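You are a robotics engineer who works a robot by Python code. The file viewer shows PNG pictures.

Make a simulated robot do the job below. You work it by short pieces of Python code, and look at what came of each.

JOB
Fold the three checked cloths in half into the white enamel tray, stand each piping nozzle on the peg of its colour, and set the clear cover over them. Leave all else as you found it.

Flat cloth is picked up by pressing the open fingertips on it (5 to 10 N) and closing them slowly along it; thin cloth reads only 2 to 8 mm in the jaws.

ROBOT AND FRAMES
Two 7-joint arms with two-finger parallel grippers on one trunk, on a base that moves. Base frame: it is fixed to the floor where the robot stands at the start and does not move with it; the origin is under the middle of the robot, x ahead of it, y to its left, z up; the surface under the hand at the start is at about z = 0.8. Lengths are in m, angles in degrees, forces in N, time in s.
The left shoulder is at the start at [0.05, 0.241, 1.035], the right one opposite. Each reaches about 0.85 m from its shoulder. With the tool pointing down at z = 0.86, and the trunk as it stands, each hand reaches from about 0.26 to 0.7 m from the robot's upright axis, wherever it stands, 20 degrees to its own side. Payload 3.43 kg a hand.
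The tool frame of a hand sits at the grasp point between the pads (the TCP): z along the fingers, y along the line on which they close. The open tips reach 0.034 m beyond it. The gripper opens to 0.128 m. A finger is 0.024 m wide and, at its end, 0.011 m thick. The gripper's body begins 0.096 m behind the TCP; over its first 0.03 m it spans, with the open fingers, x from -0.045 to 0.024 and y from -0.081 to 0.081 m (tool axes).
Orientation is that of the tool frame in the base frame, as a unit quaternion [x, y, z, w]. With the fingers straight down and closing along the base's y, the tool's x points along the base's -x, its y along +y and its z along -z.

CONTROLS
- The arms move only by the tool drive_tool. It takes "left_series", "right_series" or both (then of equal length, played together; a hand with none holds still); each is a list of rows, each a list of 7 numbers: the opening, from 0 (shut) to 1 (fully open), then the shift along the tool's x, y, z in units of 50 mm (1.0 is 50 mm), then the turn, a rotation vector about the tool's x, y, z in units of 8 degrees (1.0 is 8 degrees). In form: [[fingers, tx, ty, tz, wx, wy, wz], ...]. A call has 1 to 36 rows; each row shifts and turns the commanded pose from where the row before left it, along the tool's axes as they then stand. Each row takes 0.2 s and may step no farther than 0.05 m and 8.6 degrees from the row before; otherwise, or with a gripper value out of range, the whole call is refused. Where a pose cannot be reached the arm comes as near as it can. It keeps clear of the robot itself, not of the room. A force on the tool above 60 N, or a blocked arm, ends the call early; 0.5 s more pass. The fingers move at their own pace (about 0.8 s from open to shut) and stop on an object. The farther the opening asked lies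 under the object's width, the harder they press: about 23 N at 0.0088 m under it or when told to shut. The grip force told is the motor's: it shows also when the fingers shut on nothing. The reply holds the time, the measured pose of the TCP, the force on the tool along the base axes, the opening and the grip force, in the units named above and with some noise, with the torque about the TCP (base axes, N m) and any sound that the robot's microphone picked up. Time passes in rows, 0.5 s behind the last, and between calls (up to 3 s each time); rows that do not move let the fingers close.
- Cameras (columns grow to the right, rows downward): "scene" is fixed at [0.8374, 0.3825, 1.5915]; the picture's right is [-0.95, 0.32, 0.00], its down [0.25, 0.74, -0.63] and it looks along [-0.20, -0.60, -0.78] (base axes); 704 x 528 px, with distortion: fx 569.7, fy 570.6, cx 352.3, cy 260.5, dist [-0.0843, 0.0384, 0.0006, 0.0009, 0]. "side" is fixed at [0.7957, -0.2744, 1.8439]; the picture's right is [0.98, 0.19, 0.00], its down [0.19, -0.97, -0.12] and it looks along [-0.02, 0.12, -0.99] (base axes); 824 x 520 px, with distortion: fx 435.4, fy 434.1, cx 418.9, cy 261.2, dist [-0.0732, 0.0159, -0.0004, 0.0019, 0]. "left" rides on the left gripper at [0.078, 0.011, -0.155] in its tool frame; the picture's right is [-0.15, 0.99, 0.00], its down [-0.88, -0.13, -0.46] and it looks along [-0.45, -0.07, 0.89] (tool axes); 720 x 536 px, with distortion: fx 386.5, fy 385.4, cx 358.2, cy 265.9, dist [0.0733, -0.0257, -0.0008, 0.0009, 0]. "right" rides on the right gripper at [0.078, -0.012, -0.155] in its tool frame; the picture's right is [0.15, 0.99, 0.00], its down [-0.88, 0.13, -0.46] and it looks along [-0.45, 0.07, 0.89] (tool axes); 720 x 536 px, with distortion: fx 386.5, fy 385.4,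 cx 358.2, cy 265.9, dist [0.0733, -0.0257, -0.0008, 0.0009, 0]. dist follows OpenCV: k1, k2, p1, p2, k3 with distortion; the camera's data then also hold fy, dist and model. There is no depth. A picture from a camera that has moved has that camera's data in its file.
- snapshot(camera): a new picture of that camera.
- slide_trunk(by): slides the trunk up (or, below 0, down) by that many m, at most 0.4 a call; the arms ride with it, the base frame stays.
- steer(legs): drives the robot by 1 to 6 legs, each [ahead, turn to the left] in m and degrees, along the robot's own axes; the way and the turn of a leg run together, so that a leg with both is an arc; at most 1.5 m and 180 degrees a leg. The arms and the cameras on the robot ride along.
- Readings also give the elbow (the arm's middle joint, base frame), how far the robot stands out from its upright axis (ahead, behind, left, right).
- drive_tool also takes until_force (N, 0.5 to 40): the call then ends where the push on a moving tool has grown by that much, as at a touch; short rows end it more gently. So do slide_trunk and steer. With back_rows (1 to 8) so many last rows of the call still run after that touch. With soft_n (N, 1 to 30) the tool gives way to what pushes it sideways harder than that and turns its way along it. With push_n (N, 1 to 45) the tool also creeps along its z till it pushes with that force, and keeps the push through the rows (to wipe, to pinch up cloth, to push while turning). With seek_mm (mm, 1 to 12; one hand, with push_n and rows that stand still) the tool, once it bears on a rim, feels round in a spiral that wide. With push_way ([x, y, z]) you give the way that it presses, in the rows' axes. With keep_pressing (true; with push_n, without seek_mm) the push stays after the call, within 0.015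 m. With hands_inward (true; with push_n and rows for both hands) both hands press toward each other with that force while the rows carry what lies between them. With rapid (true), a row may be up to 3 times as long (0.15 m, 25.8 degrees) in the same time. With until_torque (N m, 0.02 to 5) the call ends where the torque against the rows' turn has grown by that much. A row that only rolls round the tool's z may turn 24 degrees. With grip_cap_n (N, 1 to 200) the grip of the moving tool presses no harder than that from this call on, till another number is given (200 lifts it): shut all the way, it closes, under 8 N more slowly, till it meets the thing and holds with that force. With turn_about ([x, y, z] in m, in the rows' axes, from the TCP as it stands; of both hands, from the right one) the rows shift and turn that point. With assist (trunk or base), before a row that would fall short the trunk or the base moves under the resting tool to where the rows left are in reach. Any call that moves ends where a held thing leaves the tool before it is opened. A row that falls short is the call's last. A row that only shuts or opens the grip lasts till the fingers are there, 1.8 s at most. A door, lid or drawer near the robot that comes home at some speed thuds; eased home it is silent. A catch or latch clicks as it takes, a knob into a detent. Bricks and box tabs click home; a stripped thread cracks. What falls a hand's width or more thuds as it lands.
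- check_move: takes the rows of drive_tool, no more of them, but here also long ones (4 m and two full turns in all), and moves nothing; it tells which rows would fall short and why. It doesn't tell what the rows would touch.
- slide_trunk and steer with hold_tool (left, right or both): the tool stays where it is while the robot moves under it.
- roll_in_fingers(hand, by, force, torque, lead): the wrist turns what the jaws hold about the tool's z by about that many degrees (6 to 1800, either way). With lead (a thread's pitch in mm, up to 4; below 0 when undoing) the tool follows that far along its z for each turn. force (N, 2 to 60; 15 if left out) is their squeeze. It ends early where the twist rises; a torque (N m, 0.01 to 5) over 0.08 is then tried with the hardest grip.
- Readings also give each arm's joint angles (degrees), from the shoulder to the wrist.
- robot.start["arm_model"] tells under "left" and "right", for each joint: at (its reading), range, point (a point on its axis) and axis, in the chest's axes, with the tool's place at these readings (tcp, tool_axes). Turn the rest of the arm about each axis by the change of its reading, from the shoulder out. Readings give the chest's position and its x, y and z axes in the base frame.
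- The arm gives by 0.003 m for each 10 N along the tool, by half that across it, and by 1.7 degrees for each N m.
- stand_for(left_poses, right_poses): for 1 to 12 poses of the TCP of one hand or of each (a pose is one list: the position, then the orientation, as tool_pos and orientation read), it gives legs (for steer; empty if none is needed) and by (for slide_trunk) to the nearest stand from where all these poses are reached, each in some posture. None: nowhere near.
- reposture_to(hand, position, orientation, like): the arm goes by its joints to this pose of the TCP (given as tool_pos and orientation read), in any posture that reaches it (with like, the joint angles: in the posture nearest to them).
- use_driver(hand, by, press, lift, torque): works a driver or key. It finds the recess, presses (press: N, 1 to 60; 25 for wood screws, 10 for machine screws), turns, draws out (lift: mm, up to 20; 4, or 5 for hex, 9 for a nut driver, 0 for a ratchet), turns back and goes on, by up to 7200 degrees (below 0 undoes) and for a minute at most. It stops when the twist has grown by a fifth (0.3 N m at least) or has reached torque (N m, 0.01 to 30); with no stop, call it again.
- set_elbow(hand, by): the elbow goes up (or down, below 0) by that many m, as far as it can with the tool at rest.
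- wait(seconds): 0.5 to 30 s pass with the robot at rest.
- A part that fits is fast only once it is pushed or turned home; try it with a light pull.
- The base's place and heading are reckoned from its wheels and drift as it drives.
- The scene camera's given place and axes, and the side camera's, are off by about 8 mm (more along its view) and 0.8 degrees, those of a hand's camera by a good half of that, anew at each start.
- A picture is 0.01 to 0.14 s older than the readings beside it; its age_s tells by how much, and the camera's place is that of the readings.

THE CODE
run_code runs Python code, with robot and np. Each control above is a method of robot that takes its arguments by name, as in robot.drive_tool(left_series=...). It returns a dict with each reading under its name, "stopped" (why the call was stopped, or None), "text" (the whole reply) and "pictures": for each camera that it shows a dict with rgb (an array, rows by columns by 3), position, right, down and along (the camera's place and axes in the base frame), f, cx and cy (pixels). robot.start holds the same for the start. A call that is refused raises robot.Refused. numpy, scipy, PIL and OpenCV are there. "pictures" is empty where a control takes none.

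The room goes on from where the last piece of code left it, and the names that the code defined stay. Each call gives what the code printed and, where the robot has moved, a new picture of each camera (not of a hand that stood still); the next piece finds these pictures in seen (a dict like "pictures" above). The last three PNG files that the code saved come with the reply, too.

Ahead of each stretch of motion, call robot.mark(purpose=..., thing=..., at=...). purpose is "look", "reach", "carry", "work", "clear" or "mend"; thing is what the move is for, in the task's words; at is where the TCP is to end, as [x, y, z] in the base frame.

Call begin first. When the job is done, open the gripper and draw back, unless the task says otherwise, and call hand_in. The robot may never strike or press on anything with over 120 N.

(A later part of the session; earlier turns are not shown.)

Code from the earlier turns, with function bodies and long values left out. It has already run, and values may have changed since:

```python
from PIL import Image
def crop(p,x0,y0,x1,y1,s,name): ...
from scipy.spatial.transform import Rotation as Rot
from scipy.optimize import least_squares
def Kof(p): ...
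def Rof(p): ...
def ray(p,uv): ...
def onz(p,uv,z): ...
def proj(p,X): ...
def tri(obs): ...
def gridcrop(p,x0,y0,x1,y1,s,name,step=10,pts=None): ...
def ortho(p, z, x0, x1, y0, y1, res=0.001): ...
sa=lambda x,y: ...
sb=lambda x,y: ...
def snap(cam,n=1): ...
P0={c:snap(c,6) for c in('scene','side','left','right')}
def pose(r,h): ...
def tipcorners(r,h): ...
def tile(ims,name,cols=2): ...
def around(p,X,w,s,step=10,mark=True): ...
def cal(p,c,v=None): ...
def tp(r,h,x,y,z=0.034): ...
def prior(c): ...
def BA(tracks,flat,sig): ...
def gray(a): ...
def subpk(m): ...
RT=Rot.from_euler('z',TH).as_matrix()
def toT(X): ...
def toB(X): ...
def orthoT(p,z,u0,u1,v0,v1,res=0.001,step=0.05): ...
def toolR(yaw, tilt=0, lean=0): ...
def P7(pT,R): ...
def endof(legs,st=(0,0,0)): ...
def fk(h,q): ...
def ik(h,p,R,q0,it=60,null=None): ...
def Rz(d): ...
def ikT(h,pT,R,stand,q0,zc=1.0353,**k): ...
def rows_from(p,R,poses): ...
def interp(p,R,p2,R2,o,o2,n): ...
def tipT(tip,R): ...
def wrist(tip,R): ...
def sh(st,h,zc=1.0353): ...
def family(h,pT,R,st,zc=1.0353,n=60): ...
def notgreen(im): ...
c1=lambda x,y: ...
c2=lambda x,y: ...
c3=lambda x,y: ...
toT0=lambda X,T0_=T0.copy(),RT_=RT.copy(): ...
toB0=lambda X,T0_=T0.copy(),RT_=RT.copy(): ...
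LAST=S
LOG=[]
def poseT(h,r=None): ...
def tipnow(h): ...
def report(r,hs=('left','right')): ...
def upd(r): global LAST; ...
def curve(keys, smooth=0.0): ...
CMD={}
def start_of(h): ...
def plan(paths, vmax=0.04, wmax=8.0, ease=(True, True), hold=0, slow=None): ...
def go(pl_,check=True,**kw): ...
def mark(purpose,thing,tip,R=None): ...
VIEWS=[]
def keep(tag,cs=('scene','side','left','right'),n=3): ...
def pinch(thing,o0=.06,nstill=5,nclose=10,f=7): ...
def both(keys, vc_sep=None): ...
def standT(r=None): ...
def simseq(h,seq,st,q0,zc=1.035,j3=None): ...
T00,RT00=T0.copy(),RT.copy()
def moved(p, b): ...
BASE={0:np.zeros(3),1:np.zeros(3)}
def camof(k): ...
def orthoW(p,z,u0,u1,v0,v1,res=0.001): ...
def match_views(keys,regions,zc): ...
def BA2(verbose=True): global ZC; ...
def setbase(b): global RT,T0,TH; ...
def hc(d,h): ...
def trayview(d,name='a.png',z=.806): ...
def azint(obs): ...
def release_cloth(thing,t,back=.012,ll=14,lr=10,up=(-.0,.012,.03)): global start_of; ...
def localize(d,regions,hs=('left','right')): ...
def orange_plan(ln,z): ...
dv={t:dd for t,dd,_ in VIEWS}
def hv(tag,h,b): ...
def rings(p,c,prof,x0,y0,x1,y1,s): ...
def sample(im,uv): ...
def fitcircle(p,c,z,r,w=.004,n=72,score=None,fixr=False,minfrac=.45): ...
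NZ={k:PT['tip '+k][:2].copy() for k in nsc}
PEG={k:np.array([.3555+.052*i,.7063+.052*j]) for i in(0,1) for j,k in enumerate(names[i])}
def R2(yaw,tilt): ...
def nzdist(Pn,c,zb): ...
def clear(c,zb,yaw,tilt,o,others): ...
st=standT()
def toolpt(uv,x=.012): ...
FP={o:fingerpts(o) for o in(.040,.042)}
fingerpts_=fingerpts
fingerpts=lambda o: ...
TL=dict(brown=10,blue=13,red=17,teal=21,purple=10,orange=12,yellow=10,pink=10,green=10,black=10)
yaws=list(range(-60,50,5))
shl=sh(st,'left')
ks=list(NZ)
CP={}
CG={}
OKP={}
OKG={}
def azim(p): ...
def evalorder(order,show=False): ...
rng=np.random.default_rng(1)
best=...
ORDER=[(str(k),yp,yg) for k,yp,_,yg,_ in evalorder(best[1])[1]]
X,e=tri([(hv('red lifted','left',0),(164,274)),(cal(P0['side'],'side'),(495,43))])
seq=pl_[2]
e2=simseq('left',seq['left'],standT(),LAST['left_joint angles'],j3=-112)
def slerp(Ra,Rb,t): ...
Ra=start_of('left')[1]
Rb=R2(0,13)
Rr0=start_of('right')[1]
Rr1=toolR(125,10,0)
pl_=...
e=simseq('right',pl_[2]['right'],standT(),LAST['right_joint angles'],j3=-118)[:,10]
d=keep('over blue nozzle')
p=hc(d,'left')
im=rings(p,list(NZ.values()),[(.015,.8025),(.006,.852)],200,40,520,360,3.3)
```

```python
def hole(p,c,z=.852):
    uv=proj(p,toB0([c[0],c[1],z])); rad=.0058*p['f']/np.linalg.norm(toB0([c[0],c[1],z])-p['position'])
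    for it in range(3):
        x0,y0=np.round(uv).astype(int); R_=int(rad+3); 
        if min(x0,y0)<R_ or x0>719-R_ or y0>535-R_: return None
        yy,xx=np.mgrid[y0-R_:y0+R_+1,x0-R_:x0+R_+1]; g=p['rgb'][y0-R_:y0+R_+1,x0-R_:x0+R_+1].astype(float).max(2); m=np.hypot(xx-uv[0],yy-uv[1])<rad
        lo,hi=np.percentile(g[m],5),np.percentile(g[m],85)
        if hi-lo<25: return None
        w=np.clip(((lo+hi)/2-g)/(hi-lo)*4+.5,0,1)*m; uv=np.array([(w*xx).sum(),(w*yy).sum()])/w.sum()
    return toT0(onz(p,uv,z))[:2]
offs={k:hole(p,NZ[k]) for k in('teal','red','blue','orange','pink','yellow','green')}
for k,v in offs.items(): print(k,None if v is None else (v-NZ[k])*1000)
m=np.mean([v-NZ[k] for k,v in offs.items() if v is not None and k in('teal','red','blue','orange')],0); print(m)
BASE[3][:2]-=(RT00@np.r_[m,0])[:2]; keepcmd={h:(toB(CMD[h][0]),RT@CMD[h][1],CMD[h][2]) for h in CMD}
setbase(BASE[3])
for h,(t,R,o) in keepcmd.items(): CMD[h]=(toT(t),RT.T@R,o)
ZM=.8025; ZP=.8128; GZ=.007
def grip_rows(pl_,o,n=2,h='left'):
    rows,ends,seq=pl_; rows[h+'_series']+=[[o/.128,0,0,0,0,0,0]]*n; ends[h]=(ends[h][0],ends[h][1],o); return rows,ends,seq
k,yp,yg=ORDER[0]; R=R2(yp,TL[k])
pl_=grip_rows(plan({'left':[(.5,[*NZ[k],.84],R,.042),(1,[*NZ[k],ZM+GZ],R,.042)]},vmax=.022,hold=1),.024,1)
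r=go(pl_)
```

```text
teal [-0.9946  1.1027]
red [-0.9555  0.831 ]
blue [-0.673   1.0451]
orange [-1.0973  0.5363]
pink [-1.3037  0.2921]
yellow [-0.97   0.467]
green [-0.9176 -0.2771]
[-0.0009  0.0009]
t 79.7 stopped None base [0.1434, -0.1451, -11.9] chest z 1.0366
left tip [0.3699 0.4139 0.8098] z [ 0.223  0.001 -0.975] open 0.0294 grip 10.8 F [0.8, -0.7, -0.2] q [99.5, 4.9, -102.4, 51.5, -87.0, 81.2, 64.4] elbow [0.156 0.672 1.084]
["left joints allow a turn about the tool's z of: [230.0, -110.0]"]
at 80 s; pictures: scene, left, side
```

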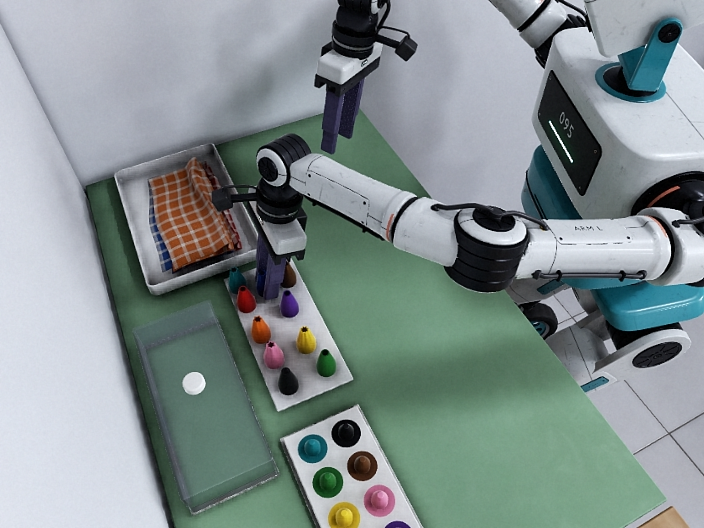

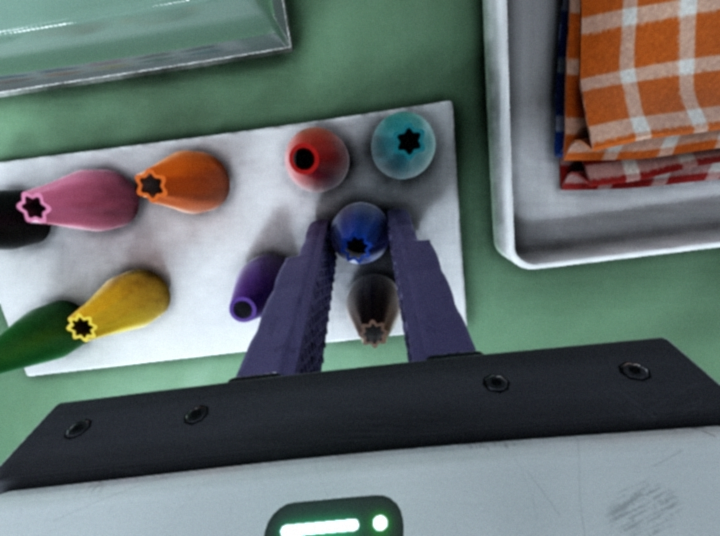

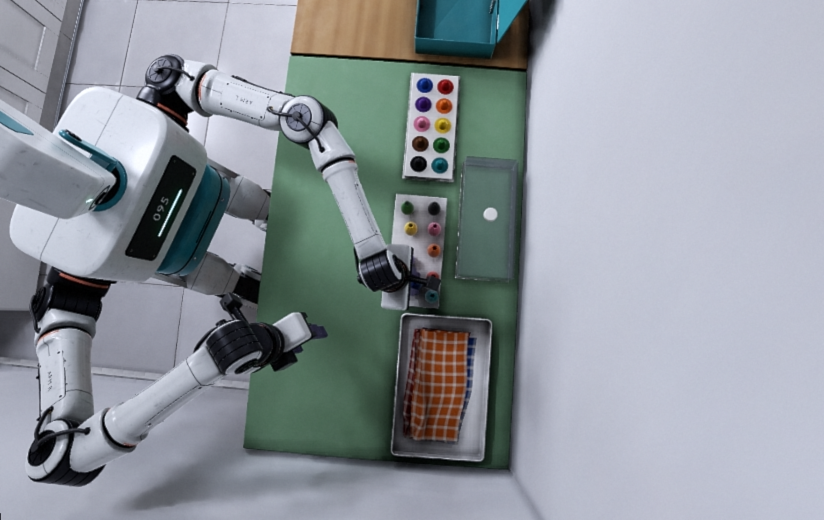

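```python
def arc(a,b,Ra,Rb,za,zb,ztop,zend,o_a,o_b):
    a=np.array(a[:2]);b=np.array(b[:2]); L=np.linalg.norm(b-a); f=min(.3,.05/L)
    seg=[abs(za-start_of('left')[0][2]),f*L+.01,(1-2*f)*L,f*L+.01,abs(zb-zend)]; ss=np.cumsum(seg)
    return [(ss[0],[*a,za],Ra,o_a),(ss[1],[*(a+(b-a)*f),ztop-.003],slerp(Ra,Rb,f),o_a+(o_b-o_a)*.5),(ss[2],[*(b-(b-a)*f),ztop],slerp(Ra,Rb,1-f),o_b),(ss[3],[*b,zb],Rb,o_b),(ss[4],[*b,zend],Rb,o_b)],ss
Rg=R2(yg,TL[k])
keys,ss=arc(NZ[k],PEG[k],R,Rg,.864,.876,.893,.856,.024,.024)
pl_=plan({'left':keys},vmax=.045,slow=lambda s:.028 if s<ss[0] or s>ss[3]-.02 else .045)
mark('carry','blue piping nozzle',[*PEG[k],ZP+GZ],Rg)
r=go(pl_)
d=keep('blue over peg',('scene','side','left'))
p=hc(d,'left')
for q in PEG:
    f=fitcircle(p,PEG[q],ZP,.0203,minfrac=.3)
    if f: print(q,(f[0]-PEG[q])*1000,f[1:])
t=tipnow('left'); print('nozzle hole',(hole(p,t[:2],t[2]-GZ+.0495)-t[:2])*1000)
im=rings(p,[PEG[k]],[(.0203,ZP),(.015,t[2]-GZ)],260,130,460,330,5); Image.fromarray(im).save('a.png')
```

```text
t 83.3 stopped None base [0.1434, -0.1452, -11.9] chest z 1.0352
left tip [0.3519 0.915  0.8554] z [ 0.218  0.08  -0.973] open 0.0294 grip 13.5 F [0.5, 0.6, 2.4] q [115.4, 78.0, -105.3, 89.8, -95.0, 90.8, 48.6] elbow [0.025 1.02  1.066]
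["left joints allow a turn about the tool's z of: [220.0, -120.0]"]
black [-1.3305  0.1152] (np.float64(0.020689963753549073), 53, np.float64(5.856661084796197e-05))
brown [-1.5522  0.2587] (np.float64(0.020642020521064803), 72, np.float64(6.921044550131997e-05))
pink [-1.8245  0.4579] (np.float64(0.02066434978309798), 72, np.float64(5.635877174765824e-05))
purple [-1.9959  0.4228] (np.float64(0.020542020114568172), 49, np.float64(3.5680394763164605e-05))
blue [-2.6178  0.2715] (np.float64(0.020882354574825564), 36, np.float64(6.678796343255466e-05))
teal [-1.3509  0.6761] (np.float64(0.02055239631905229), 30, np.float64(2.9394478148078718e-05))
green [-1.5336  0.5547] (np.float64(0.02076488007049444), 72, np.float64(5.778283798238762e-05))
yellow [-1.839   0.7215] (np.float64(0.020607992298087404), 72, np.float64(2.709447561973638e-05))
orange [-2.1296  0.7346] (np.float64(0.020579373683032188), 72, np.float64(2.5333409992958633e-05))
red [-2.3798  0.6242] (np.float64(0.020562119318402707), 72, np.float64(2.780045361137906e-05))
nozzle hole [-1.8139 -2.6074]
at 83 s; pictures: scene, left, side, a.png
```

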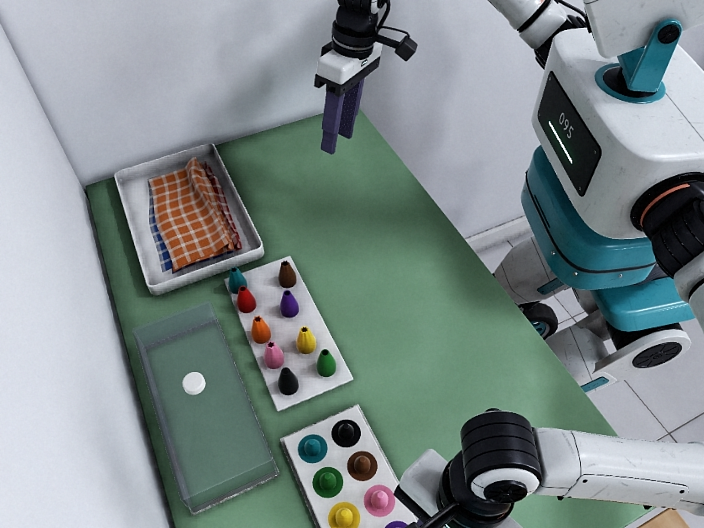

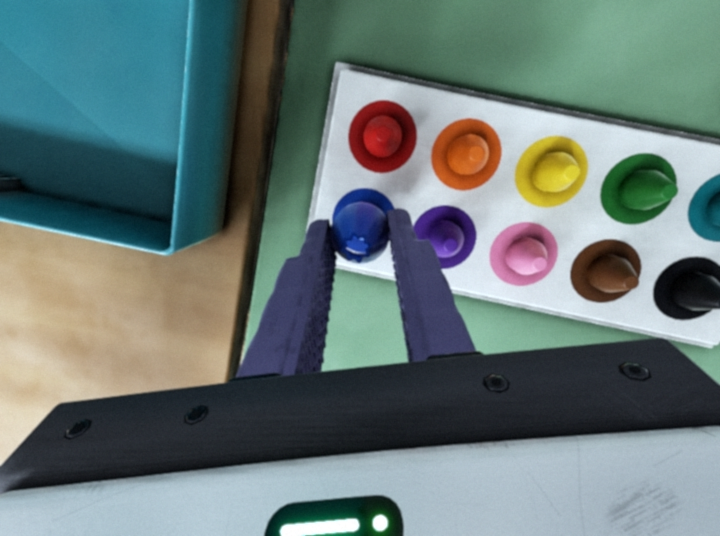

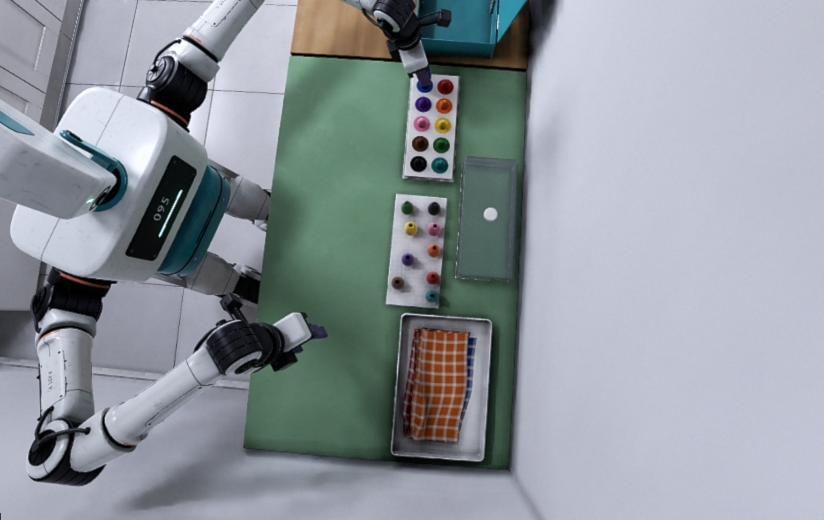

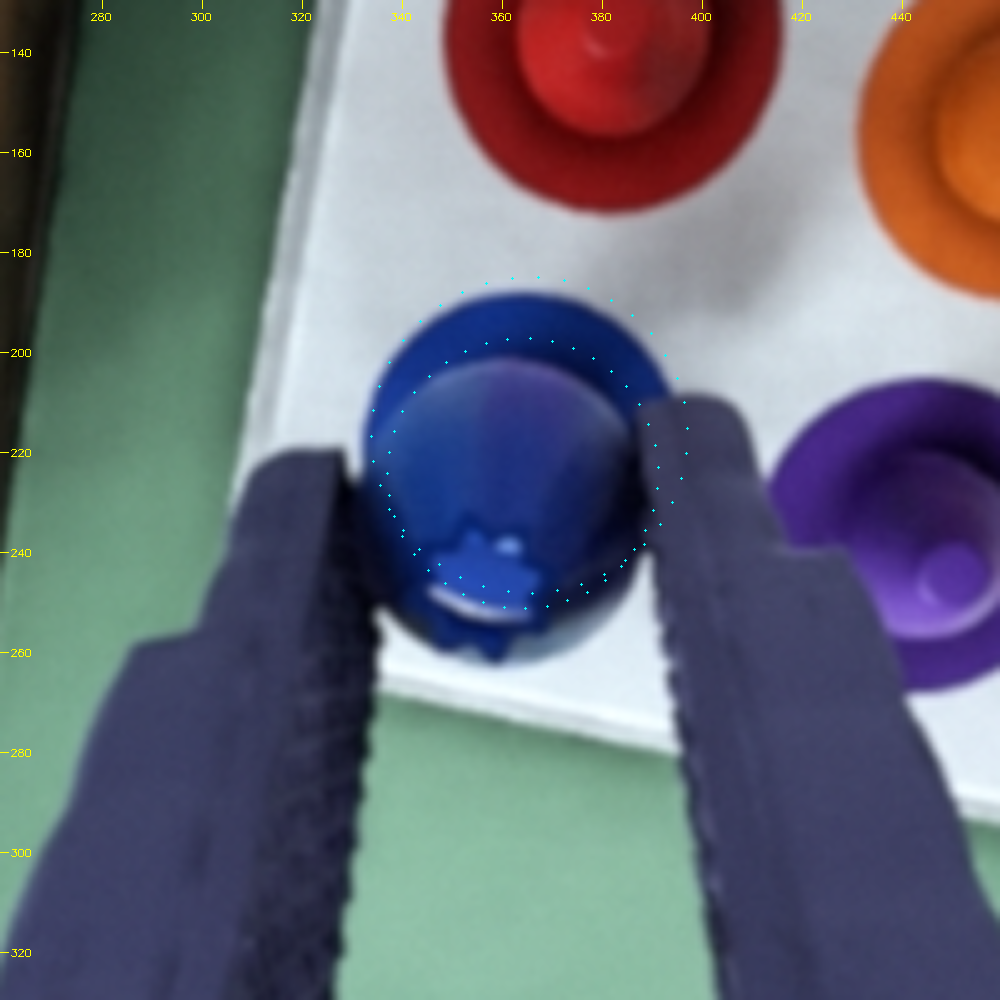

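```python
def camrel(h):
    ts=[];Rs=[]
    for tag,dd,rd in VIEWS:
        if h in dd and tag in('red hover','blue hover','orange hover','orange released 2','red released'):
            pt,Rt=pose(rd,h); ts.append(Rt.T@(dd[h]['position']-pt)); Rs.append(Rt.T@Rof(dd[h]))
    return np.median(ts,0),Rot.from_matrix(np.array(Rs)).mean().as_matrix()
CR={h:camrel(h) for h in('left','right')}; print(CR['left'][0])
def tip_from_cam(pic,h='left'):
    R=Rof(pic)@CR[h][1].T; p_=pic['position']-R@CR[h][0]; return toT(p_+R[:,2]*.034),RT.T@R
print('at end of move',tip_from_cam(r['pictures']['left'])[0],'in kept view',tip_from_cam(d['left'])[0],'now',tip_from_cam(snap('left'))[0],'cmd',CMD['left'][0])
dv={t:dd for t,dd,_ in VIEWS}
def refit(pairs):
    A=[];y=[]
    for true,seen_ in pairs:
        Xt=toB0([*true,0]); e=Xt-toB0([*seen_,0]); q=Xt-[.5,-.1,0]; A+=[[1,0,-q[1]],[0,1,q[0]]]; y+=[e[0],e[1]]
    A=np.array(A);y=np.array(y); x=np.linalg.lstsq(A,y,rcond=None)[0]; print('delta',x[:2]*1000,np.degrees(x[2]),'res',np.round((A@x-y)*1000,1))
    BASE[3]=BASE[3]+x; kc={h:(toB(CMD[h][0]),RT@CMD[h][1],CMD[h][2]) for h in CMD}; setbase(BASE[3])
    for h,(t,R,o) in kc.items(): CMD[h]=(toT(t),RT.T@R,o)
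p1=hc(dv['over blue nozzle'],'left'); p2=hc(d,'left')
pairs=[(NZ[q],hole(p1,NZ[q])) for q in('teal','red','blue','orange','pink','yellow')]+[(PEG[q],fitcircle(p2,PEG[q],ZP,.0206,minfrac=.3)[0]) for q in('red','orange','yellow','green','pink','brown','purple')]
refit(pairs)
print('now',tip_from_cam(snap('left'))[0],'cmd',CMD['left'][0],'peg',PEG['blue'])
```

```text
[ 0.0771  0.0118 -0.1555]
Traceback (most recent call last):
  File "code51", line 11, in <module>
    print('at end of move',tip_from_cam(r['pictures']['left'])[0],'in kept view',tip_from_cam(d['left'])[0],'now',tip_from_cam(snap('left'))[0],'cmd',CMD['left'][0])
                                        ~~~~~~~~~~~~~^^^^^^^^
KeyError: 'left'
at 83 s; pictures: none, as the robot has not moved
```

```python
print('in kept view',tip_from_cam(d['left'])[0],'now',tip_from_cam(snap('left'))[0],'cmd',CMD['left'][0])
dv={t:dd for t,dd,_ in VIEWS}
def refit(pairs):
    A=[];y=[]
    for true,seen_ in pairs:
        Xt=toB0([*true,0]); e=Xt-toB0([*seen_,0]); q=Xt-[.5,-.1,0]; A+=[[1,0,-q[1]],[0,1,q[0]]]; y+=[e[0],e[1]]
    A=np.array(A);y=np.array(y); x=np.linalg.lstsq(A,y,rcond=None)[0]; print('delta',x[:2]*1000,np.degrees(x[2]),'res',np.round((A@x-y)*1000,1))
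    BASE[3]=BASE[3]+x; kc={h:(toB(CMD[h][0]),RT@CMD[h][1],CMD[h][2]) for h in CMD}; setbase(BASE[3])
    for h,(t,R,o) in kc.items(): CMD[h]=(toT(t),RT.T@R,o)
p1=hc(dv['over blue nozzle'],'left'); p2=hc(d,'left')
pairs=[(NZ[q],hole(p1,NZ[q])) for q in('teal','red','blue','orange','pink','yellow')]+[(PEG[q],fitcircle(p2,PEG[q],ZP,.0206,minfrac=.3)[0]) for q in('red','orange','yellow','green','pink','brown','purple')]
refit(pairs)
print('now',tip_from_cam(snap('left'))[0],'cmd',CMD['left'][0],'peg',PEG['blue'])
```

```text
in kept view [0.351  0.9156 0.8554] now [0.351  0.9156 0.8554] cmd [0.3555 0.9143 0.856 ]
delta [0.3709 1.2456] -0.2809461008743027 res [-0.3 -0.1 -0.1 -0.4  0.1  0.1  0.1 -0.6  0.2 -0.9  0.5 -0.4 -0.1  0.3 -0.1  0.4 -0.1  0.4 -0.   0.2 -0.1  0.4 -0.   0.2 -0.   0.4]
now [0.3533 0.9156 0.8554] cmd [0.3578 0.9142 0.856 ] peg [0.3555 0.9143]
at 83 s; pictures: none, as the robot has not moved
```

```python
def chain(p,R,rows):
    for r_ in rows:
        p=p+R@np.array(r_[1:4])*.05; R=R@Rot.from_rotvec(np.radians(np.array(r_[4:7])*8)).as_matrix()
    return p,R
p0,R0_=poseT('left',LOG[-2]); pe,Re=chain(p0,R0_,pl_[0]['left_series']); pm,Rm=poseT('left',LOG[-1]); tc,Rc=tip_from_cam(snap('left'))
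print('pred from measured start',pe+Re[:,2]*.034,'actual',tc,'rot err',np.degrees(Rot.from_matrix(Rc@Re.T).as_rotvec()))
print('start meas vs my cmd',np.degrees(Rot.from_matrix(R0_@R2(0,13).T).as_rotvec()),'end meas vs my cmd',np.degrees(Rot.from_matrix(Rc@CMD['left'][1].T).as_rotvec()))
p0,R0_=poseT('left',LOG[-3]); print('earlier',np.degrees(Rot.from_matrix(R0_@R2(0,13).T).as_rotvec()))
```

```text
pred from measured start [0.3545 0.9144 0.8563] actual [0.3533 0.9156 0.8554] rot err [ 0.0951 -0.3006 -0.0066]
start meas vs my cmd [0.0018 0.1167 0.0438] end meas vs my cmd [ 0.0963 -0.1842  0.3183]
earlier [-0.0112  0.1174  0.1576]
at 83 s; pictures: none, as the robot has not moved
```

```python
def unchain(p,R,rows):
    for r_ in rows[::-1]:
        R=R@Rot.from_rotvec(np.radians(np.array(r_[4:7])*8)).as_matrix().T; p=p-R@np.array(r_[1:4])*.05
    return p,R
# pairs in the reported base frame: (my commanded TCP, R, measured TCP, R)
t,R,o=CMD['left']; pc,Rc_=tipT(t,R),R; p0,R0_=unchain(pc,Rc_,pl_[0]['left_series'])
PAIRS=[[toB(p0),RT@R0_,*pose(LOG[-2],'left')],[toB(pc),RT@Rc_,toB(tipT(tc,Rc)),RT@Rc]]
def fitD(show=True):
    c=PAIRS[-1][0].copy(); use=PAIRS[-12:]
    def res(x):
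        D=Rot.from_rotvec(x[3:]).as_matrix()
        return np.concatenate([np.r_[(D@(a-c)+c+x[:3]-m)/.0007,Rot.from_matrix(D@Ra@Rm.T).as_rotvec()/.003] for a,Ra,m,Rm in use])
    x=least_squares(res,np.zeros(6),x_scale=.001).x; D=Rot.from_rotvec(x[3:]).as_matrix()
    for q in PAIRS: q[0]=D@(q[0]-c)+c+x[:3]; q[1]=D@q[1]
    p_,R_=toT(PAIRS[-1][0]),RT.T@PAIRS[-1][1]; CMD['left']=(p_+R_[:,2]*.034,R_,CMD['left'][2])
    if show: print('D',x[:3]*1000,np.degrees(x[3:]),'last err',(toT(PAIRS[-1][2])-p_)*1000)
fitD(); print(CMD['left'][0])
def start_of(h): return CMD[h][0],CMD[h][1]
def goL(pl_,fit=True,**kw):
    r=go(pl_,**kw)
    if r is None or r['stopped']: return None
    t,R,o=CMD['left']; PAIRS.append([toB(tipT(t,R)),RT@R,*pose(r,'left')])
    if fit: fitD()
    else: PAIRS.pop()
    return r
Rg=R2(yg,TL[k]); tgt=np.r_[PEG[k]+[.0005,0],ZP+GZ+.0005]
pl_=plan({'left':[(.3,[*tgt[:2],.846],Rg,.024),(1,tgt,Rg,.024)]},vmax=.011)
r=goL(pl_)
d=keep('blue on peg',('scene','side','left'))
gridcrop(d['left'],260,130,460,330,5,'a.png',20);
```

```text
D [-4.3406  0.2177 -0.3324] [-0.0317 -0.047   0.3995] last err [-0.3147  0.5546 -0.2757]
[0.3535 0.9149 0.8557]
t 84.7 stopped None base [0.1434, -0.1451, -11.9] chest z 1.0369
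left tip [0.3568 0.9136 0.8201] z [ 0.219  0.077 -0.973] open 0.0294 grip 13.6 F [-0.7, -0.5, 0.0] q [113.3, 78.5, -109.3, 90.7, -95.6, 84.8, 49.6] elbow [0.027 1.022 1.063]
["left joints allow a turn about the tool's z of: [220.0, -120.0]"]
D [ 0.2846 -0.1967 -0.1042] [ 0.0085 -0.1438 -0.0239] last err [ 0.2553 -0.4528 -0.1244]
at 85 s; pictures: scene, left, side, a.png
```

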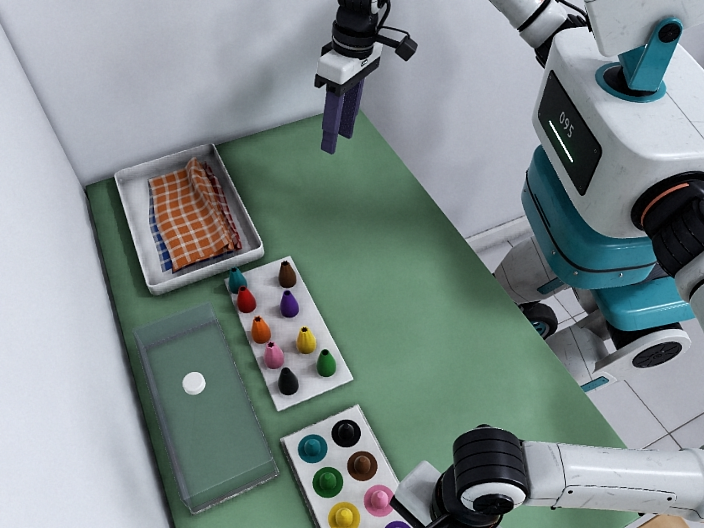

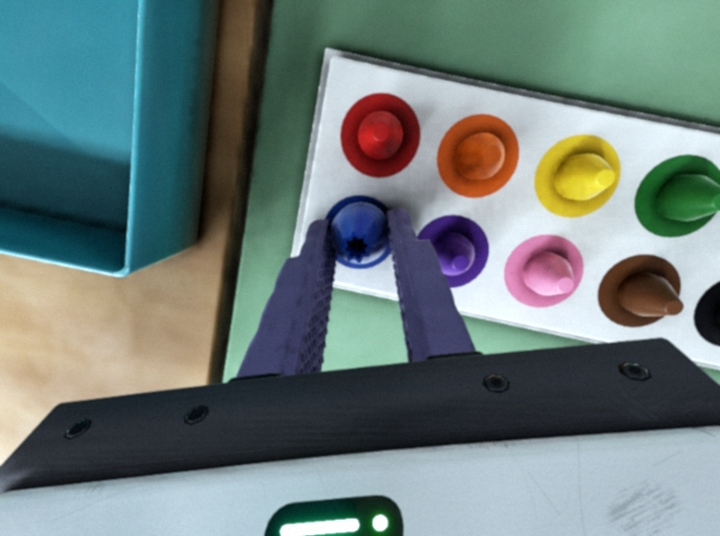

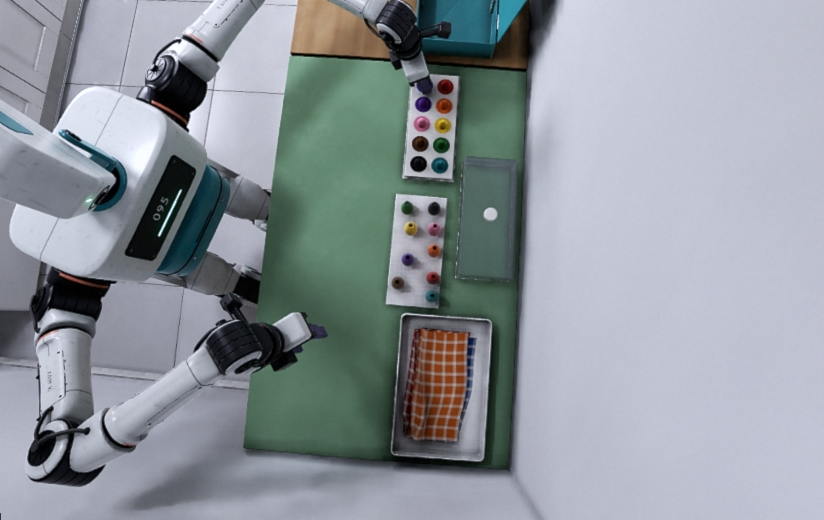

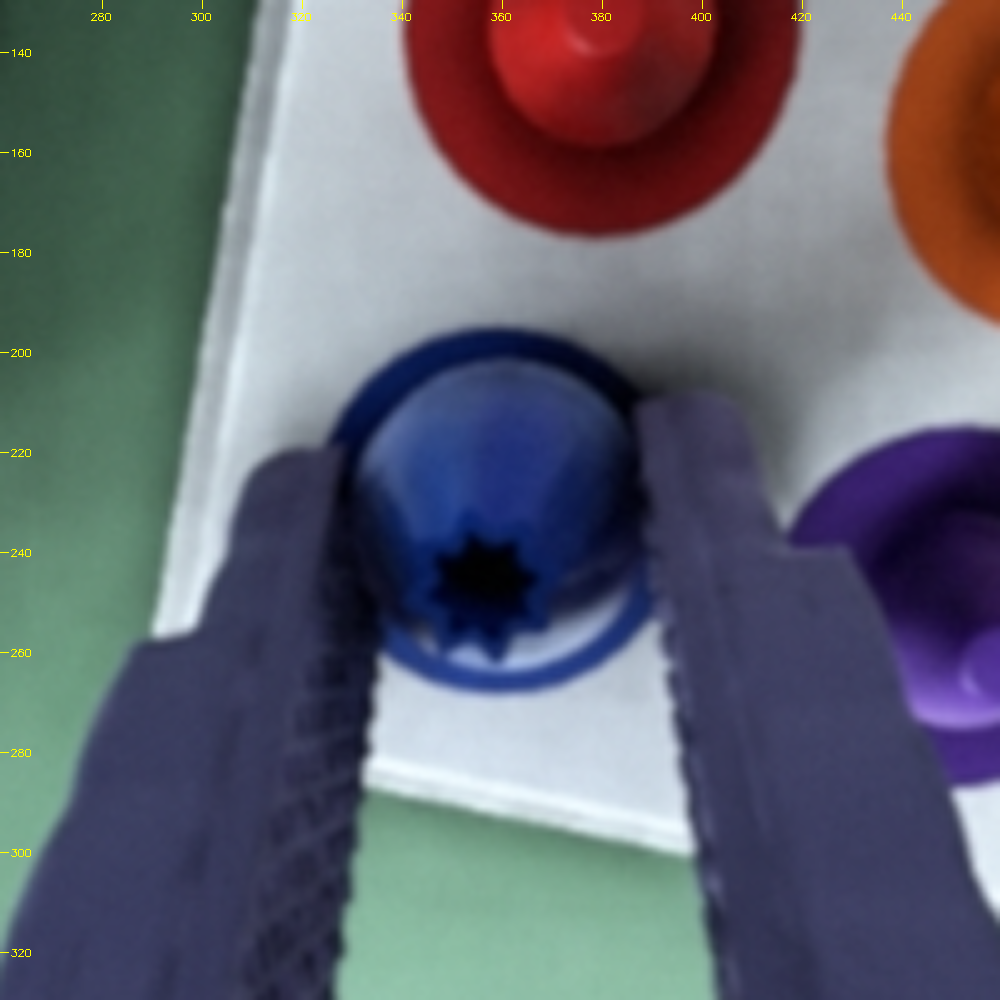

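```python
def fetch(i):
    k,yp,yg=ORDER[i]; kp=ORDER[i-1][0]; t,Ra,_=CMD['left']; Rb=R2(yp,TL[k])
    CMD['left']=(t,Ra,.039)
    keys,ss=arc(t,NZ[k],Ra,Rb,.873,.865,.892,ZM+GZ,.039,.042)
    rows,ends,seq=plan({'left':keys},vmax=.046,wmax=8,slow=lambda s:.028 if s<ss[0] else(.022 if s>ss[3]-.01 else .046),hold=1)
    rows['left_series']=[[.039/.128,0,0,0,0,0,0]]+rows['left_series']
    if len(rows['left_series'])>35: print('too long'); return None
    mark('reach',k+' piping nozzle',[*NZ[k],ZM+GZ],Rb)
    return goL(grip_rows((rows,ends,seq),.024,1))
def inhand(p,k):
    t,R=tip_from_cam(p); q=moved(cal(p,'left'),BASE[3]); hh=hole(q,t[:2],t[2]-GZ+.0495)
    return None if hh is None else (hh-t[:2])*1000
def place(i):
    k,yp,yg=ORDER[i]; t,Ra,_=CMD['left']; Rb=R2(yg,TL[k])
    keys,ss=arc(t,PEG[k],Ra,Rb,.864,.878,.895,ZP+GZ+.0005,.024,.024)
    pl_=plan({'left':keys},vmax=.046,wmax=8,slow=lambda s:.028 if s<ss[0] else(.012 if s>ss[3]+.02 else(.022 if s>ss[3]-.015 else .046)))
    mark('carry',k+' piping nozzle',[*PEG[k],ZP+GZ],Rb)
    return goL(pl_)
r=fetch(1)
d=keep('pink gripped',('scene','side','left')); print(inhand(d['left'],'pink'))
```

```text
t 89.4 stopped None base [0.1434, -0.1451, -11.9] chest z 1.0353
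left tip [0.4052 0.5471 0.8093] z [ 0.122 -0.12  -0.985] open 0.0293 grip 13.6 F [1.6, -1.6, 1.8] q [100.4, 28.4, -102.2, 62.3, -79.6, 78.2, 5.9] elbow [0.167 0.799 1.082]
["left joints allow a turn about the tool's z of: [170.0, -170.0]"]
D [ 0.079  -0.0666 -0.1187] [0.0211 0.0233 0.0188] last err [ 0.0438 -0.2943 -0.0648]
[-0.1346 -0.7378]
at 89 s; pictures: scene, left, side
```

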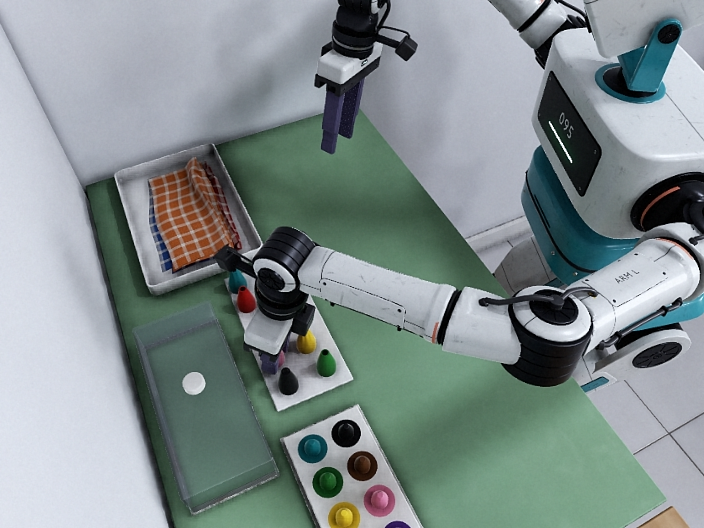

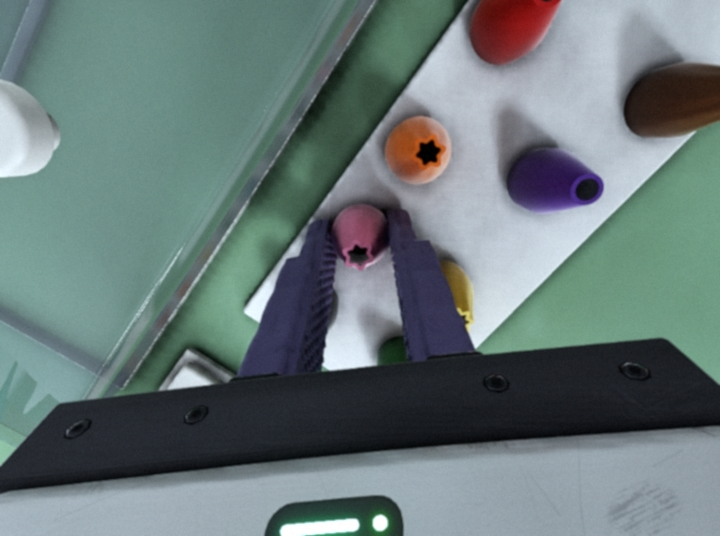

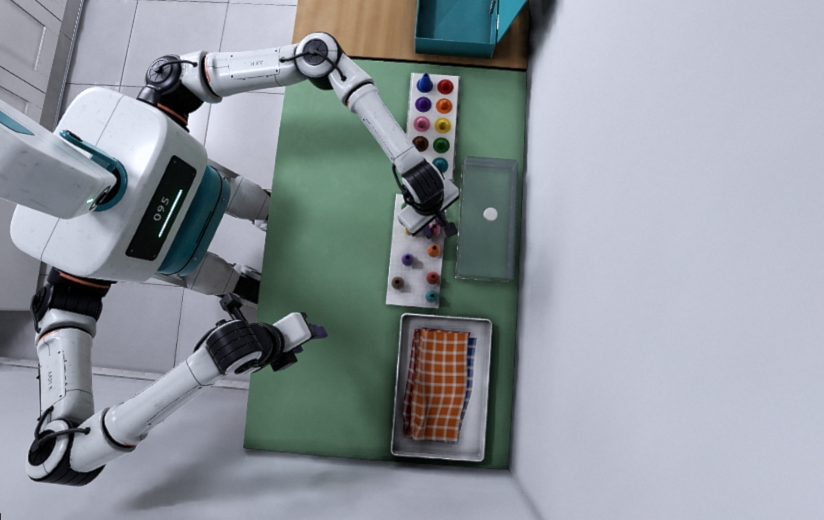

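```python
r=place(1)
d=keep('pink on peg',('scene','side','left')); print(inhand(d['left'],'pink'))
p=hc(d,'left')
for q in PEG:
    f=fitcircle(p,PEG[q],ZP,.0206,minfrac=.3)
    if f: print(q,(f[0]-PEG[q])*1000,f[2])
```

```text
t 92.6 stopped None base [0.1434, -0.1451, -11.9] chest z 1.0367
left tip [0.3556 0.8106 0.8205] z [ 0.174  0.016 -0.985] open 0.0293 grip 13.4 F [1.8, -1.0, 1.2] q [110.1, 68.1, -107.1, 92.2, -89.9, 84.4, 46.4] elbow [0.069 0.988 1.077]
["left joints allow a turn about the tool's z of: [210.0, -120.0]"]
D [0.0044 0.0407 0.0564] [ 0.0098 -0.0053  0.011 ] last err [0.1194 0.1694 0.1601]
[ 0.209  -0.4472]
black [0.1699 0.5041] 72
brown [0.2309 0.492 ] 62
pink [0.2432 0.6129] 55
purple [0.2564 0.4162] 57
blue [0.3066 0.3171] 58
teal [0.184  0.5507] 72
green [0.157  0.6149] 72
yellow [0.1233 0.5755] 72
orange [0.1073 0.4115] 72
red [0.0478 0.1415] 72
at 93 s; pictures: scene, left, side
```

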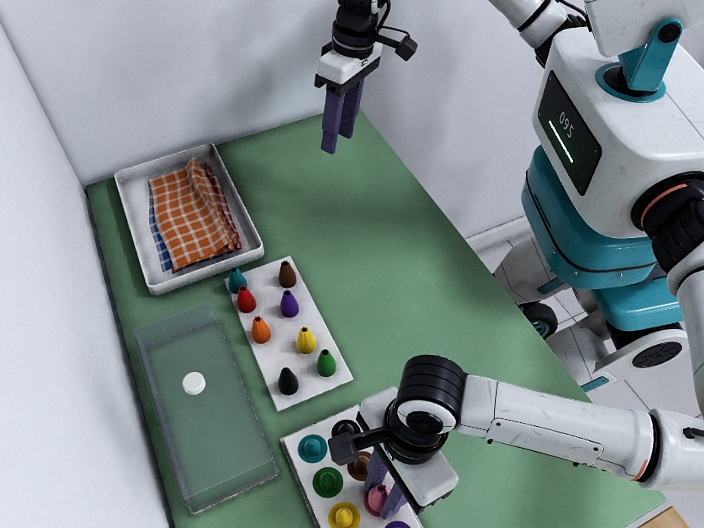

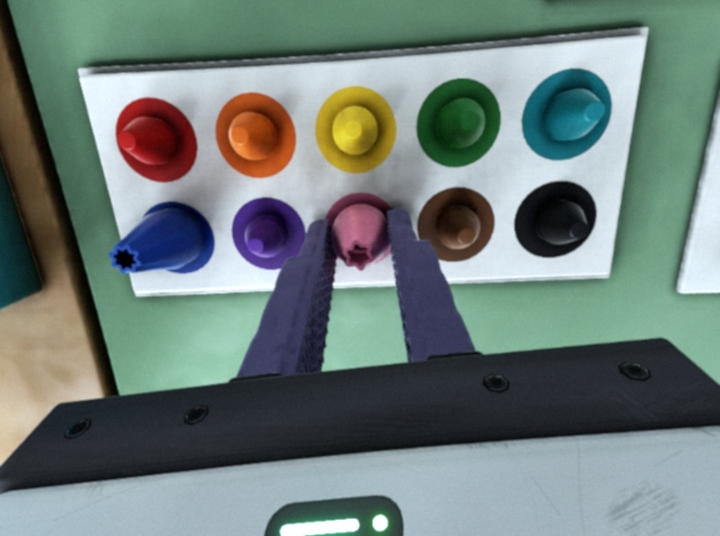

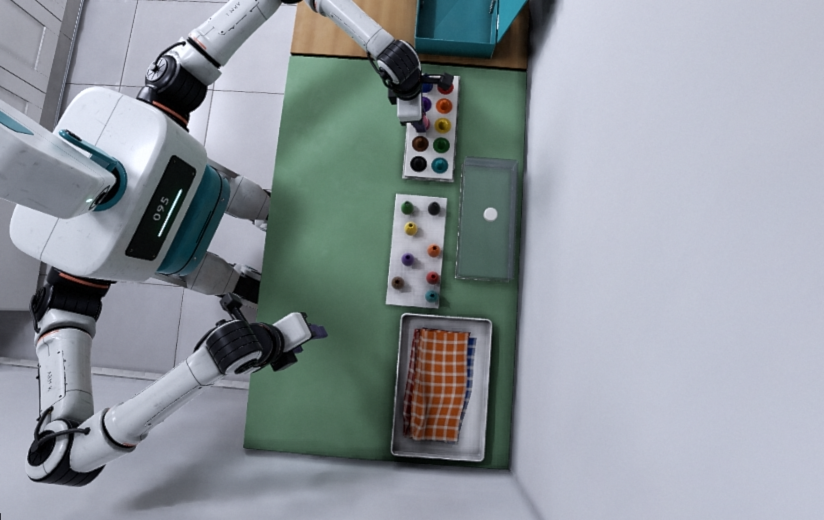

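```python
def cycle(i):
    k=ORDER[i][0]
    r=fetch(i)
    if r is None: return False
    d=keep(k+' gripped',('left',),2); ih=inhand(d['left'],k); print(k,'in hand',ih)
    if not(.0275<r['left_opening']<.0315) or np.linalg.norm(r['left_wrist_force'])>6 or (ih is not None and np.linalg.norm(ih)>2.5 and k not in('black','brown')): print('CHECK grip'); return False
    r=place(i)
    if r is None: return False
    d2=keep(k+' on peg',('left',),2); ih2=inhand(d2['left'],k); print(k,'in hand at peg',ih2)
    SH.extend([gridcrop(d['left'],210,110,510,350,2,None,0),gridcrop(d2['left'],210,110,510,350,2,None,0)])
    if not(.0275<r['left_opening']<.0315) or np.linalg.norm(r['left_wrist_force'])>5: print('CHECK seat'); return False
    return True
SH=[]
ok=cycle(2) and cycle(3)
if SH: tile(SH,'a.png')
```

```text
t 96.6 stopped None base [0.1434, -0.1451, -11.9] chest z 1.0353
left tip [0.4012 0.5972 0.8096] z [ 0.168 -0.047 -0.985] open 0.0293 grip 13.4 F [-0.9, -0.6, -1.0] q [102.9, 35.3, -104.7, 71.7, -83.9, 78.7, 38.4] elbow [0.159 0.836 1.089]
["left joints allow a turn about the tool's z of: [210.0, -130.0]"]
D [ 0.0391 -0.1044  0.0472] [-0.0166  0.0005  0.0042] last err [ 0.0979 -0.5331  0.0693]
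black in hand [ 3.9953 -2.1907]
t 99.2 stopped None base [0.1434, -0.1451, -11.9] chest z 1.0361
left tip [0.3558 0.7065 0.8206] z [ 0.171 -0.015 -0.985] open 0.0293 grip 14.2 F [0.2, -1.2, -0.6] q [108.5, 55.6, -106.7, 91.9, -87.0, 81.8, 48.1] elbow [0.112 0.937 1.091]
["left joints allow a turn about the tool's z of: [220.0, -120.0]"]
D [0.0447 0.0316 0.0504] [ 0.0011  0.0186 -0.0033] last err [0.2847 0.1539 0.2661]
black in hand at peg None
t 103.5 stopped None base [0.1434, -0.1451, -11.9] chest z 1.0364
left tip [0.3294 0.4117 0.8092] z [ 0.137 -0.099 -0.986] open 0.0242 grip 0.0 F [0.8, -1.3, 0.5] q [100.6, 12.0, -101.2, 64.0, -82.1, 78.4, 33.9] elbow [0.165 0.71  1.089]
["left joints allow a turn about the tool's z of: [200.0, -140.0]"]
D [-0.0307 -0.0164 -0.0697] [ 0.0088  0.0298 -0.0138] last err [ 0.2929 -0.1756 -0.2138]
brown in hand [8.5134 4.395 ]
CHECK grip
at 104 s; pictures: scene, left, side, a.png
```

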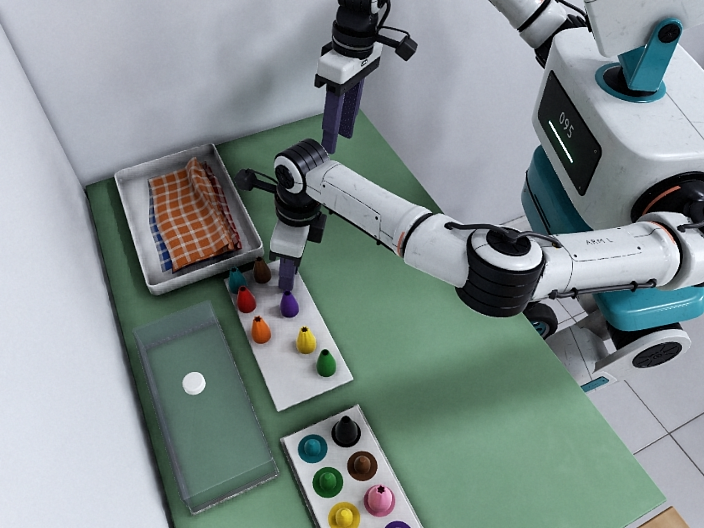

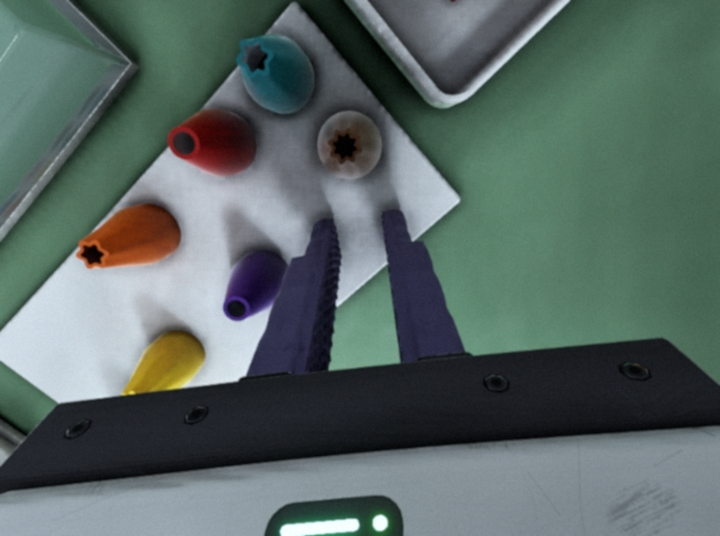

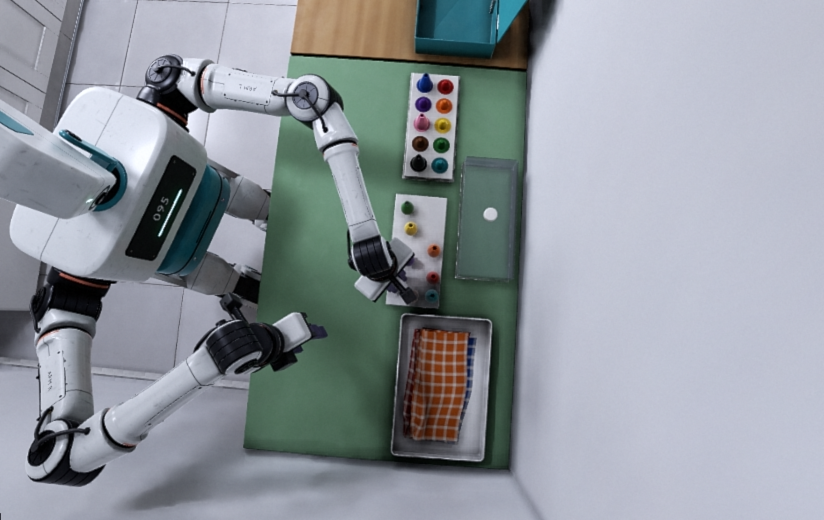

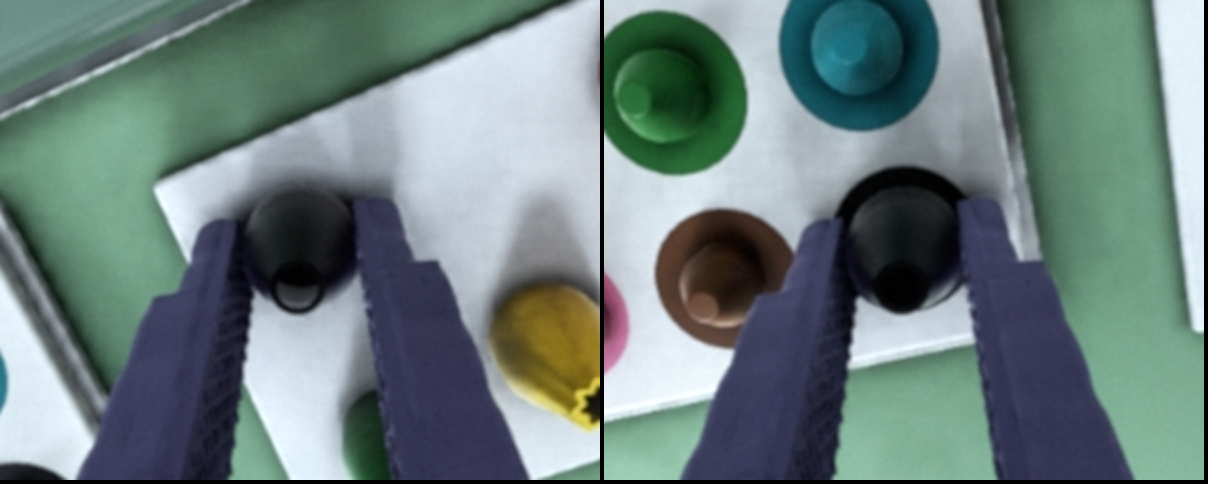

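```python
print(LOG[-1]['text']); print([ (l['clock'],l['left_opening']) for l in LOG[-6:]])
sv=CMD['left']; CMD['left']=(np.r_[PEG['black'],ZP+GZ+.0005],R2(-5,10),.039)
keys,ss=arc(CMD['left'][0],NZ['brown'],CMD['left'][1],R2(-35,10),.873,.865,.892,ZM+GZ,.039,.042)
rows,ends,seq=plan({'left':keys},vmax=.046,wmax=8,slow=lambda s:.028 if s<ss[0] else(.022 if s>ss[3]-.01 else .046),hold=1); CMD['left']=sv
for t,R,o in seq['left']: print(t,round(o,4))
d=keep('brown missed',('scene','side','left'),4); p=hc(d,'left')
b0=toT0(onz(p,(344,147),.852))[:2]; print('brown',hole(p,b0),'was',NZ['brown'])
for q in('teal','red','orange','purple'): print(q,(hole(p,NZ[q])-NZ[q])*1000)
pg=hc({t:dd for t,dd,_ in VIEWS}['pink gripped'],'left')
tile([rings(p,[hole(p,b0),NZ['brown'],NZ['teal'],NZ['red']],[(.015,ZM),(.006,.852)],150,0,480,330,2.8),rings(pg,[NZ['brown']],[(.015,ZM),(.006,.852)],560,0,720,200,4)],'a.png')
```

```text
clock: 103.5
left_tool_pos: [0.7394, -0.2123, 0.8427]
left_orientation: [0.964, -0.251, 0.082, 0.022]
left_wrist_force: [0.8, -1.3, 0.5]
left_mean force: [0.7, -1.42, 0.48]
left_torque: [0.35, 0.32, 0.19]
left_opening: 0.0242
left_grip_force: 0.0
left_joint angles: [100.6, 12.0, -101.2, 64.0, -82.1, 78.4, 33.9]
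left_elbow: [0.549, 0.064, 1.089]
right_tool_pos: [0.5949, -0.3682, 0.9836]
right_orientation: [0.417, 0.905, 0.044, 0.075]
right_wrist_force: [0.7, 0.9, 1.4]
right_mean force: [0.59, 0.9, 1.4]
right_torque: [-0.22, -0.06, -0.08]
right_opening: 0.0487
right_grip_force: 0.0
right_joint angles: [127.0, 30.9, -107.4, 93.2, -65.2, 83.9, -84.3]
right_elbow: [0.333, -0.576, 1.198]
left joints allow a turn about the tool's z of: [200.0, -140.0]
trunk travel left (down, up): [-0.207, 0.194]
robot x, y, heading: [0.1434, -0.1451, -11.9]
stands out: [0.66, 0.28, 0.36, 0.45]
chest position: [0.1446, -0.1435, 1.0364]
chest axes: [[0.9786, -0.2056, 0.0], [0.2056, 0.9786, 0.0], [0.0, 0.0, 1.0]]
[(84.7, 0.0294), (89.4, 0.0293), (92.6, 0.0293), (96.6, 0.0293), (99.2, 0.0293), (103.5, 0.0242)]
[0.3555 0.7063 0.8346] 0.039
[0.3555 0.7063 0.8606] 0.039
[0.3539 0.688  0.884 ] 0.0397
[0.3501 0.6454 0.8894] 0.0407
[0.3463 0.6025 0.8906] 0.0412
[0.3424 0.5595 0.8913] 0.0416
[0.3386 0.5165 0.8918] 0.0418
[0.3348 0.4736 0.892 ] 0.042
[0.3311 0.4319 0.8841] 0.042
[0.3293 0.4118 0.8616] 0.042
[0.3293 0.4118 0.8412] 0.042
[0.3293 0.4118 0.8207] 0.042
[0.3293 0.4118 0.8095] 0.042
[0.3293 0.4118 0.8095] 0.042
brown [0.3654 0.3846] was [0.3293 0.4118]
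teal [-1.5961  0.1597]
red [-0.3671 -0.2595]
orange [-0.1451 -0.7025]
purple [-0.0546  0.0931]
at 104 s; pictures: a.png
```

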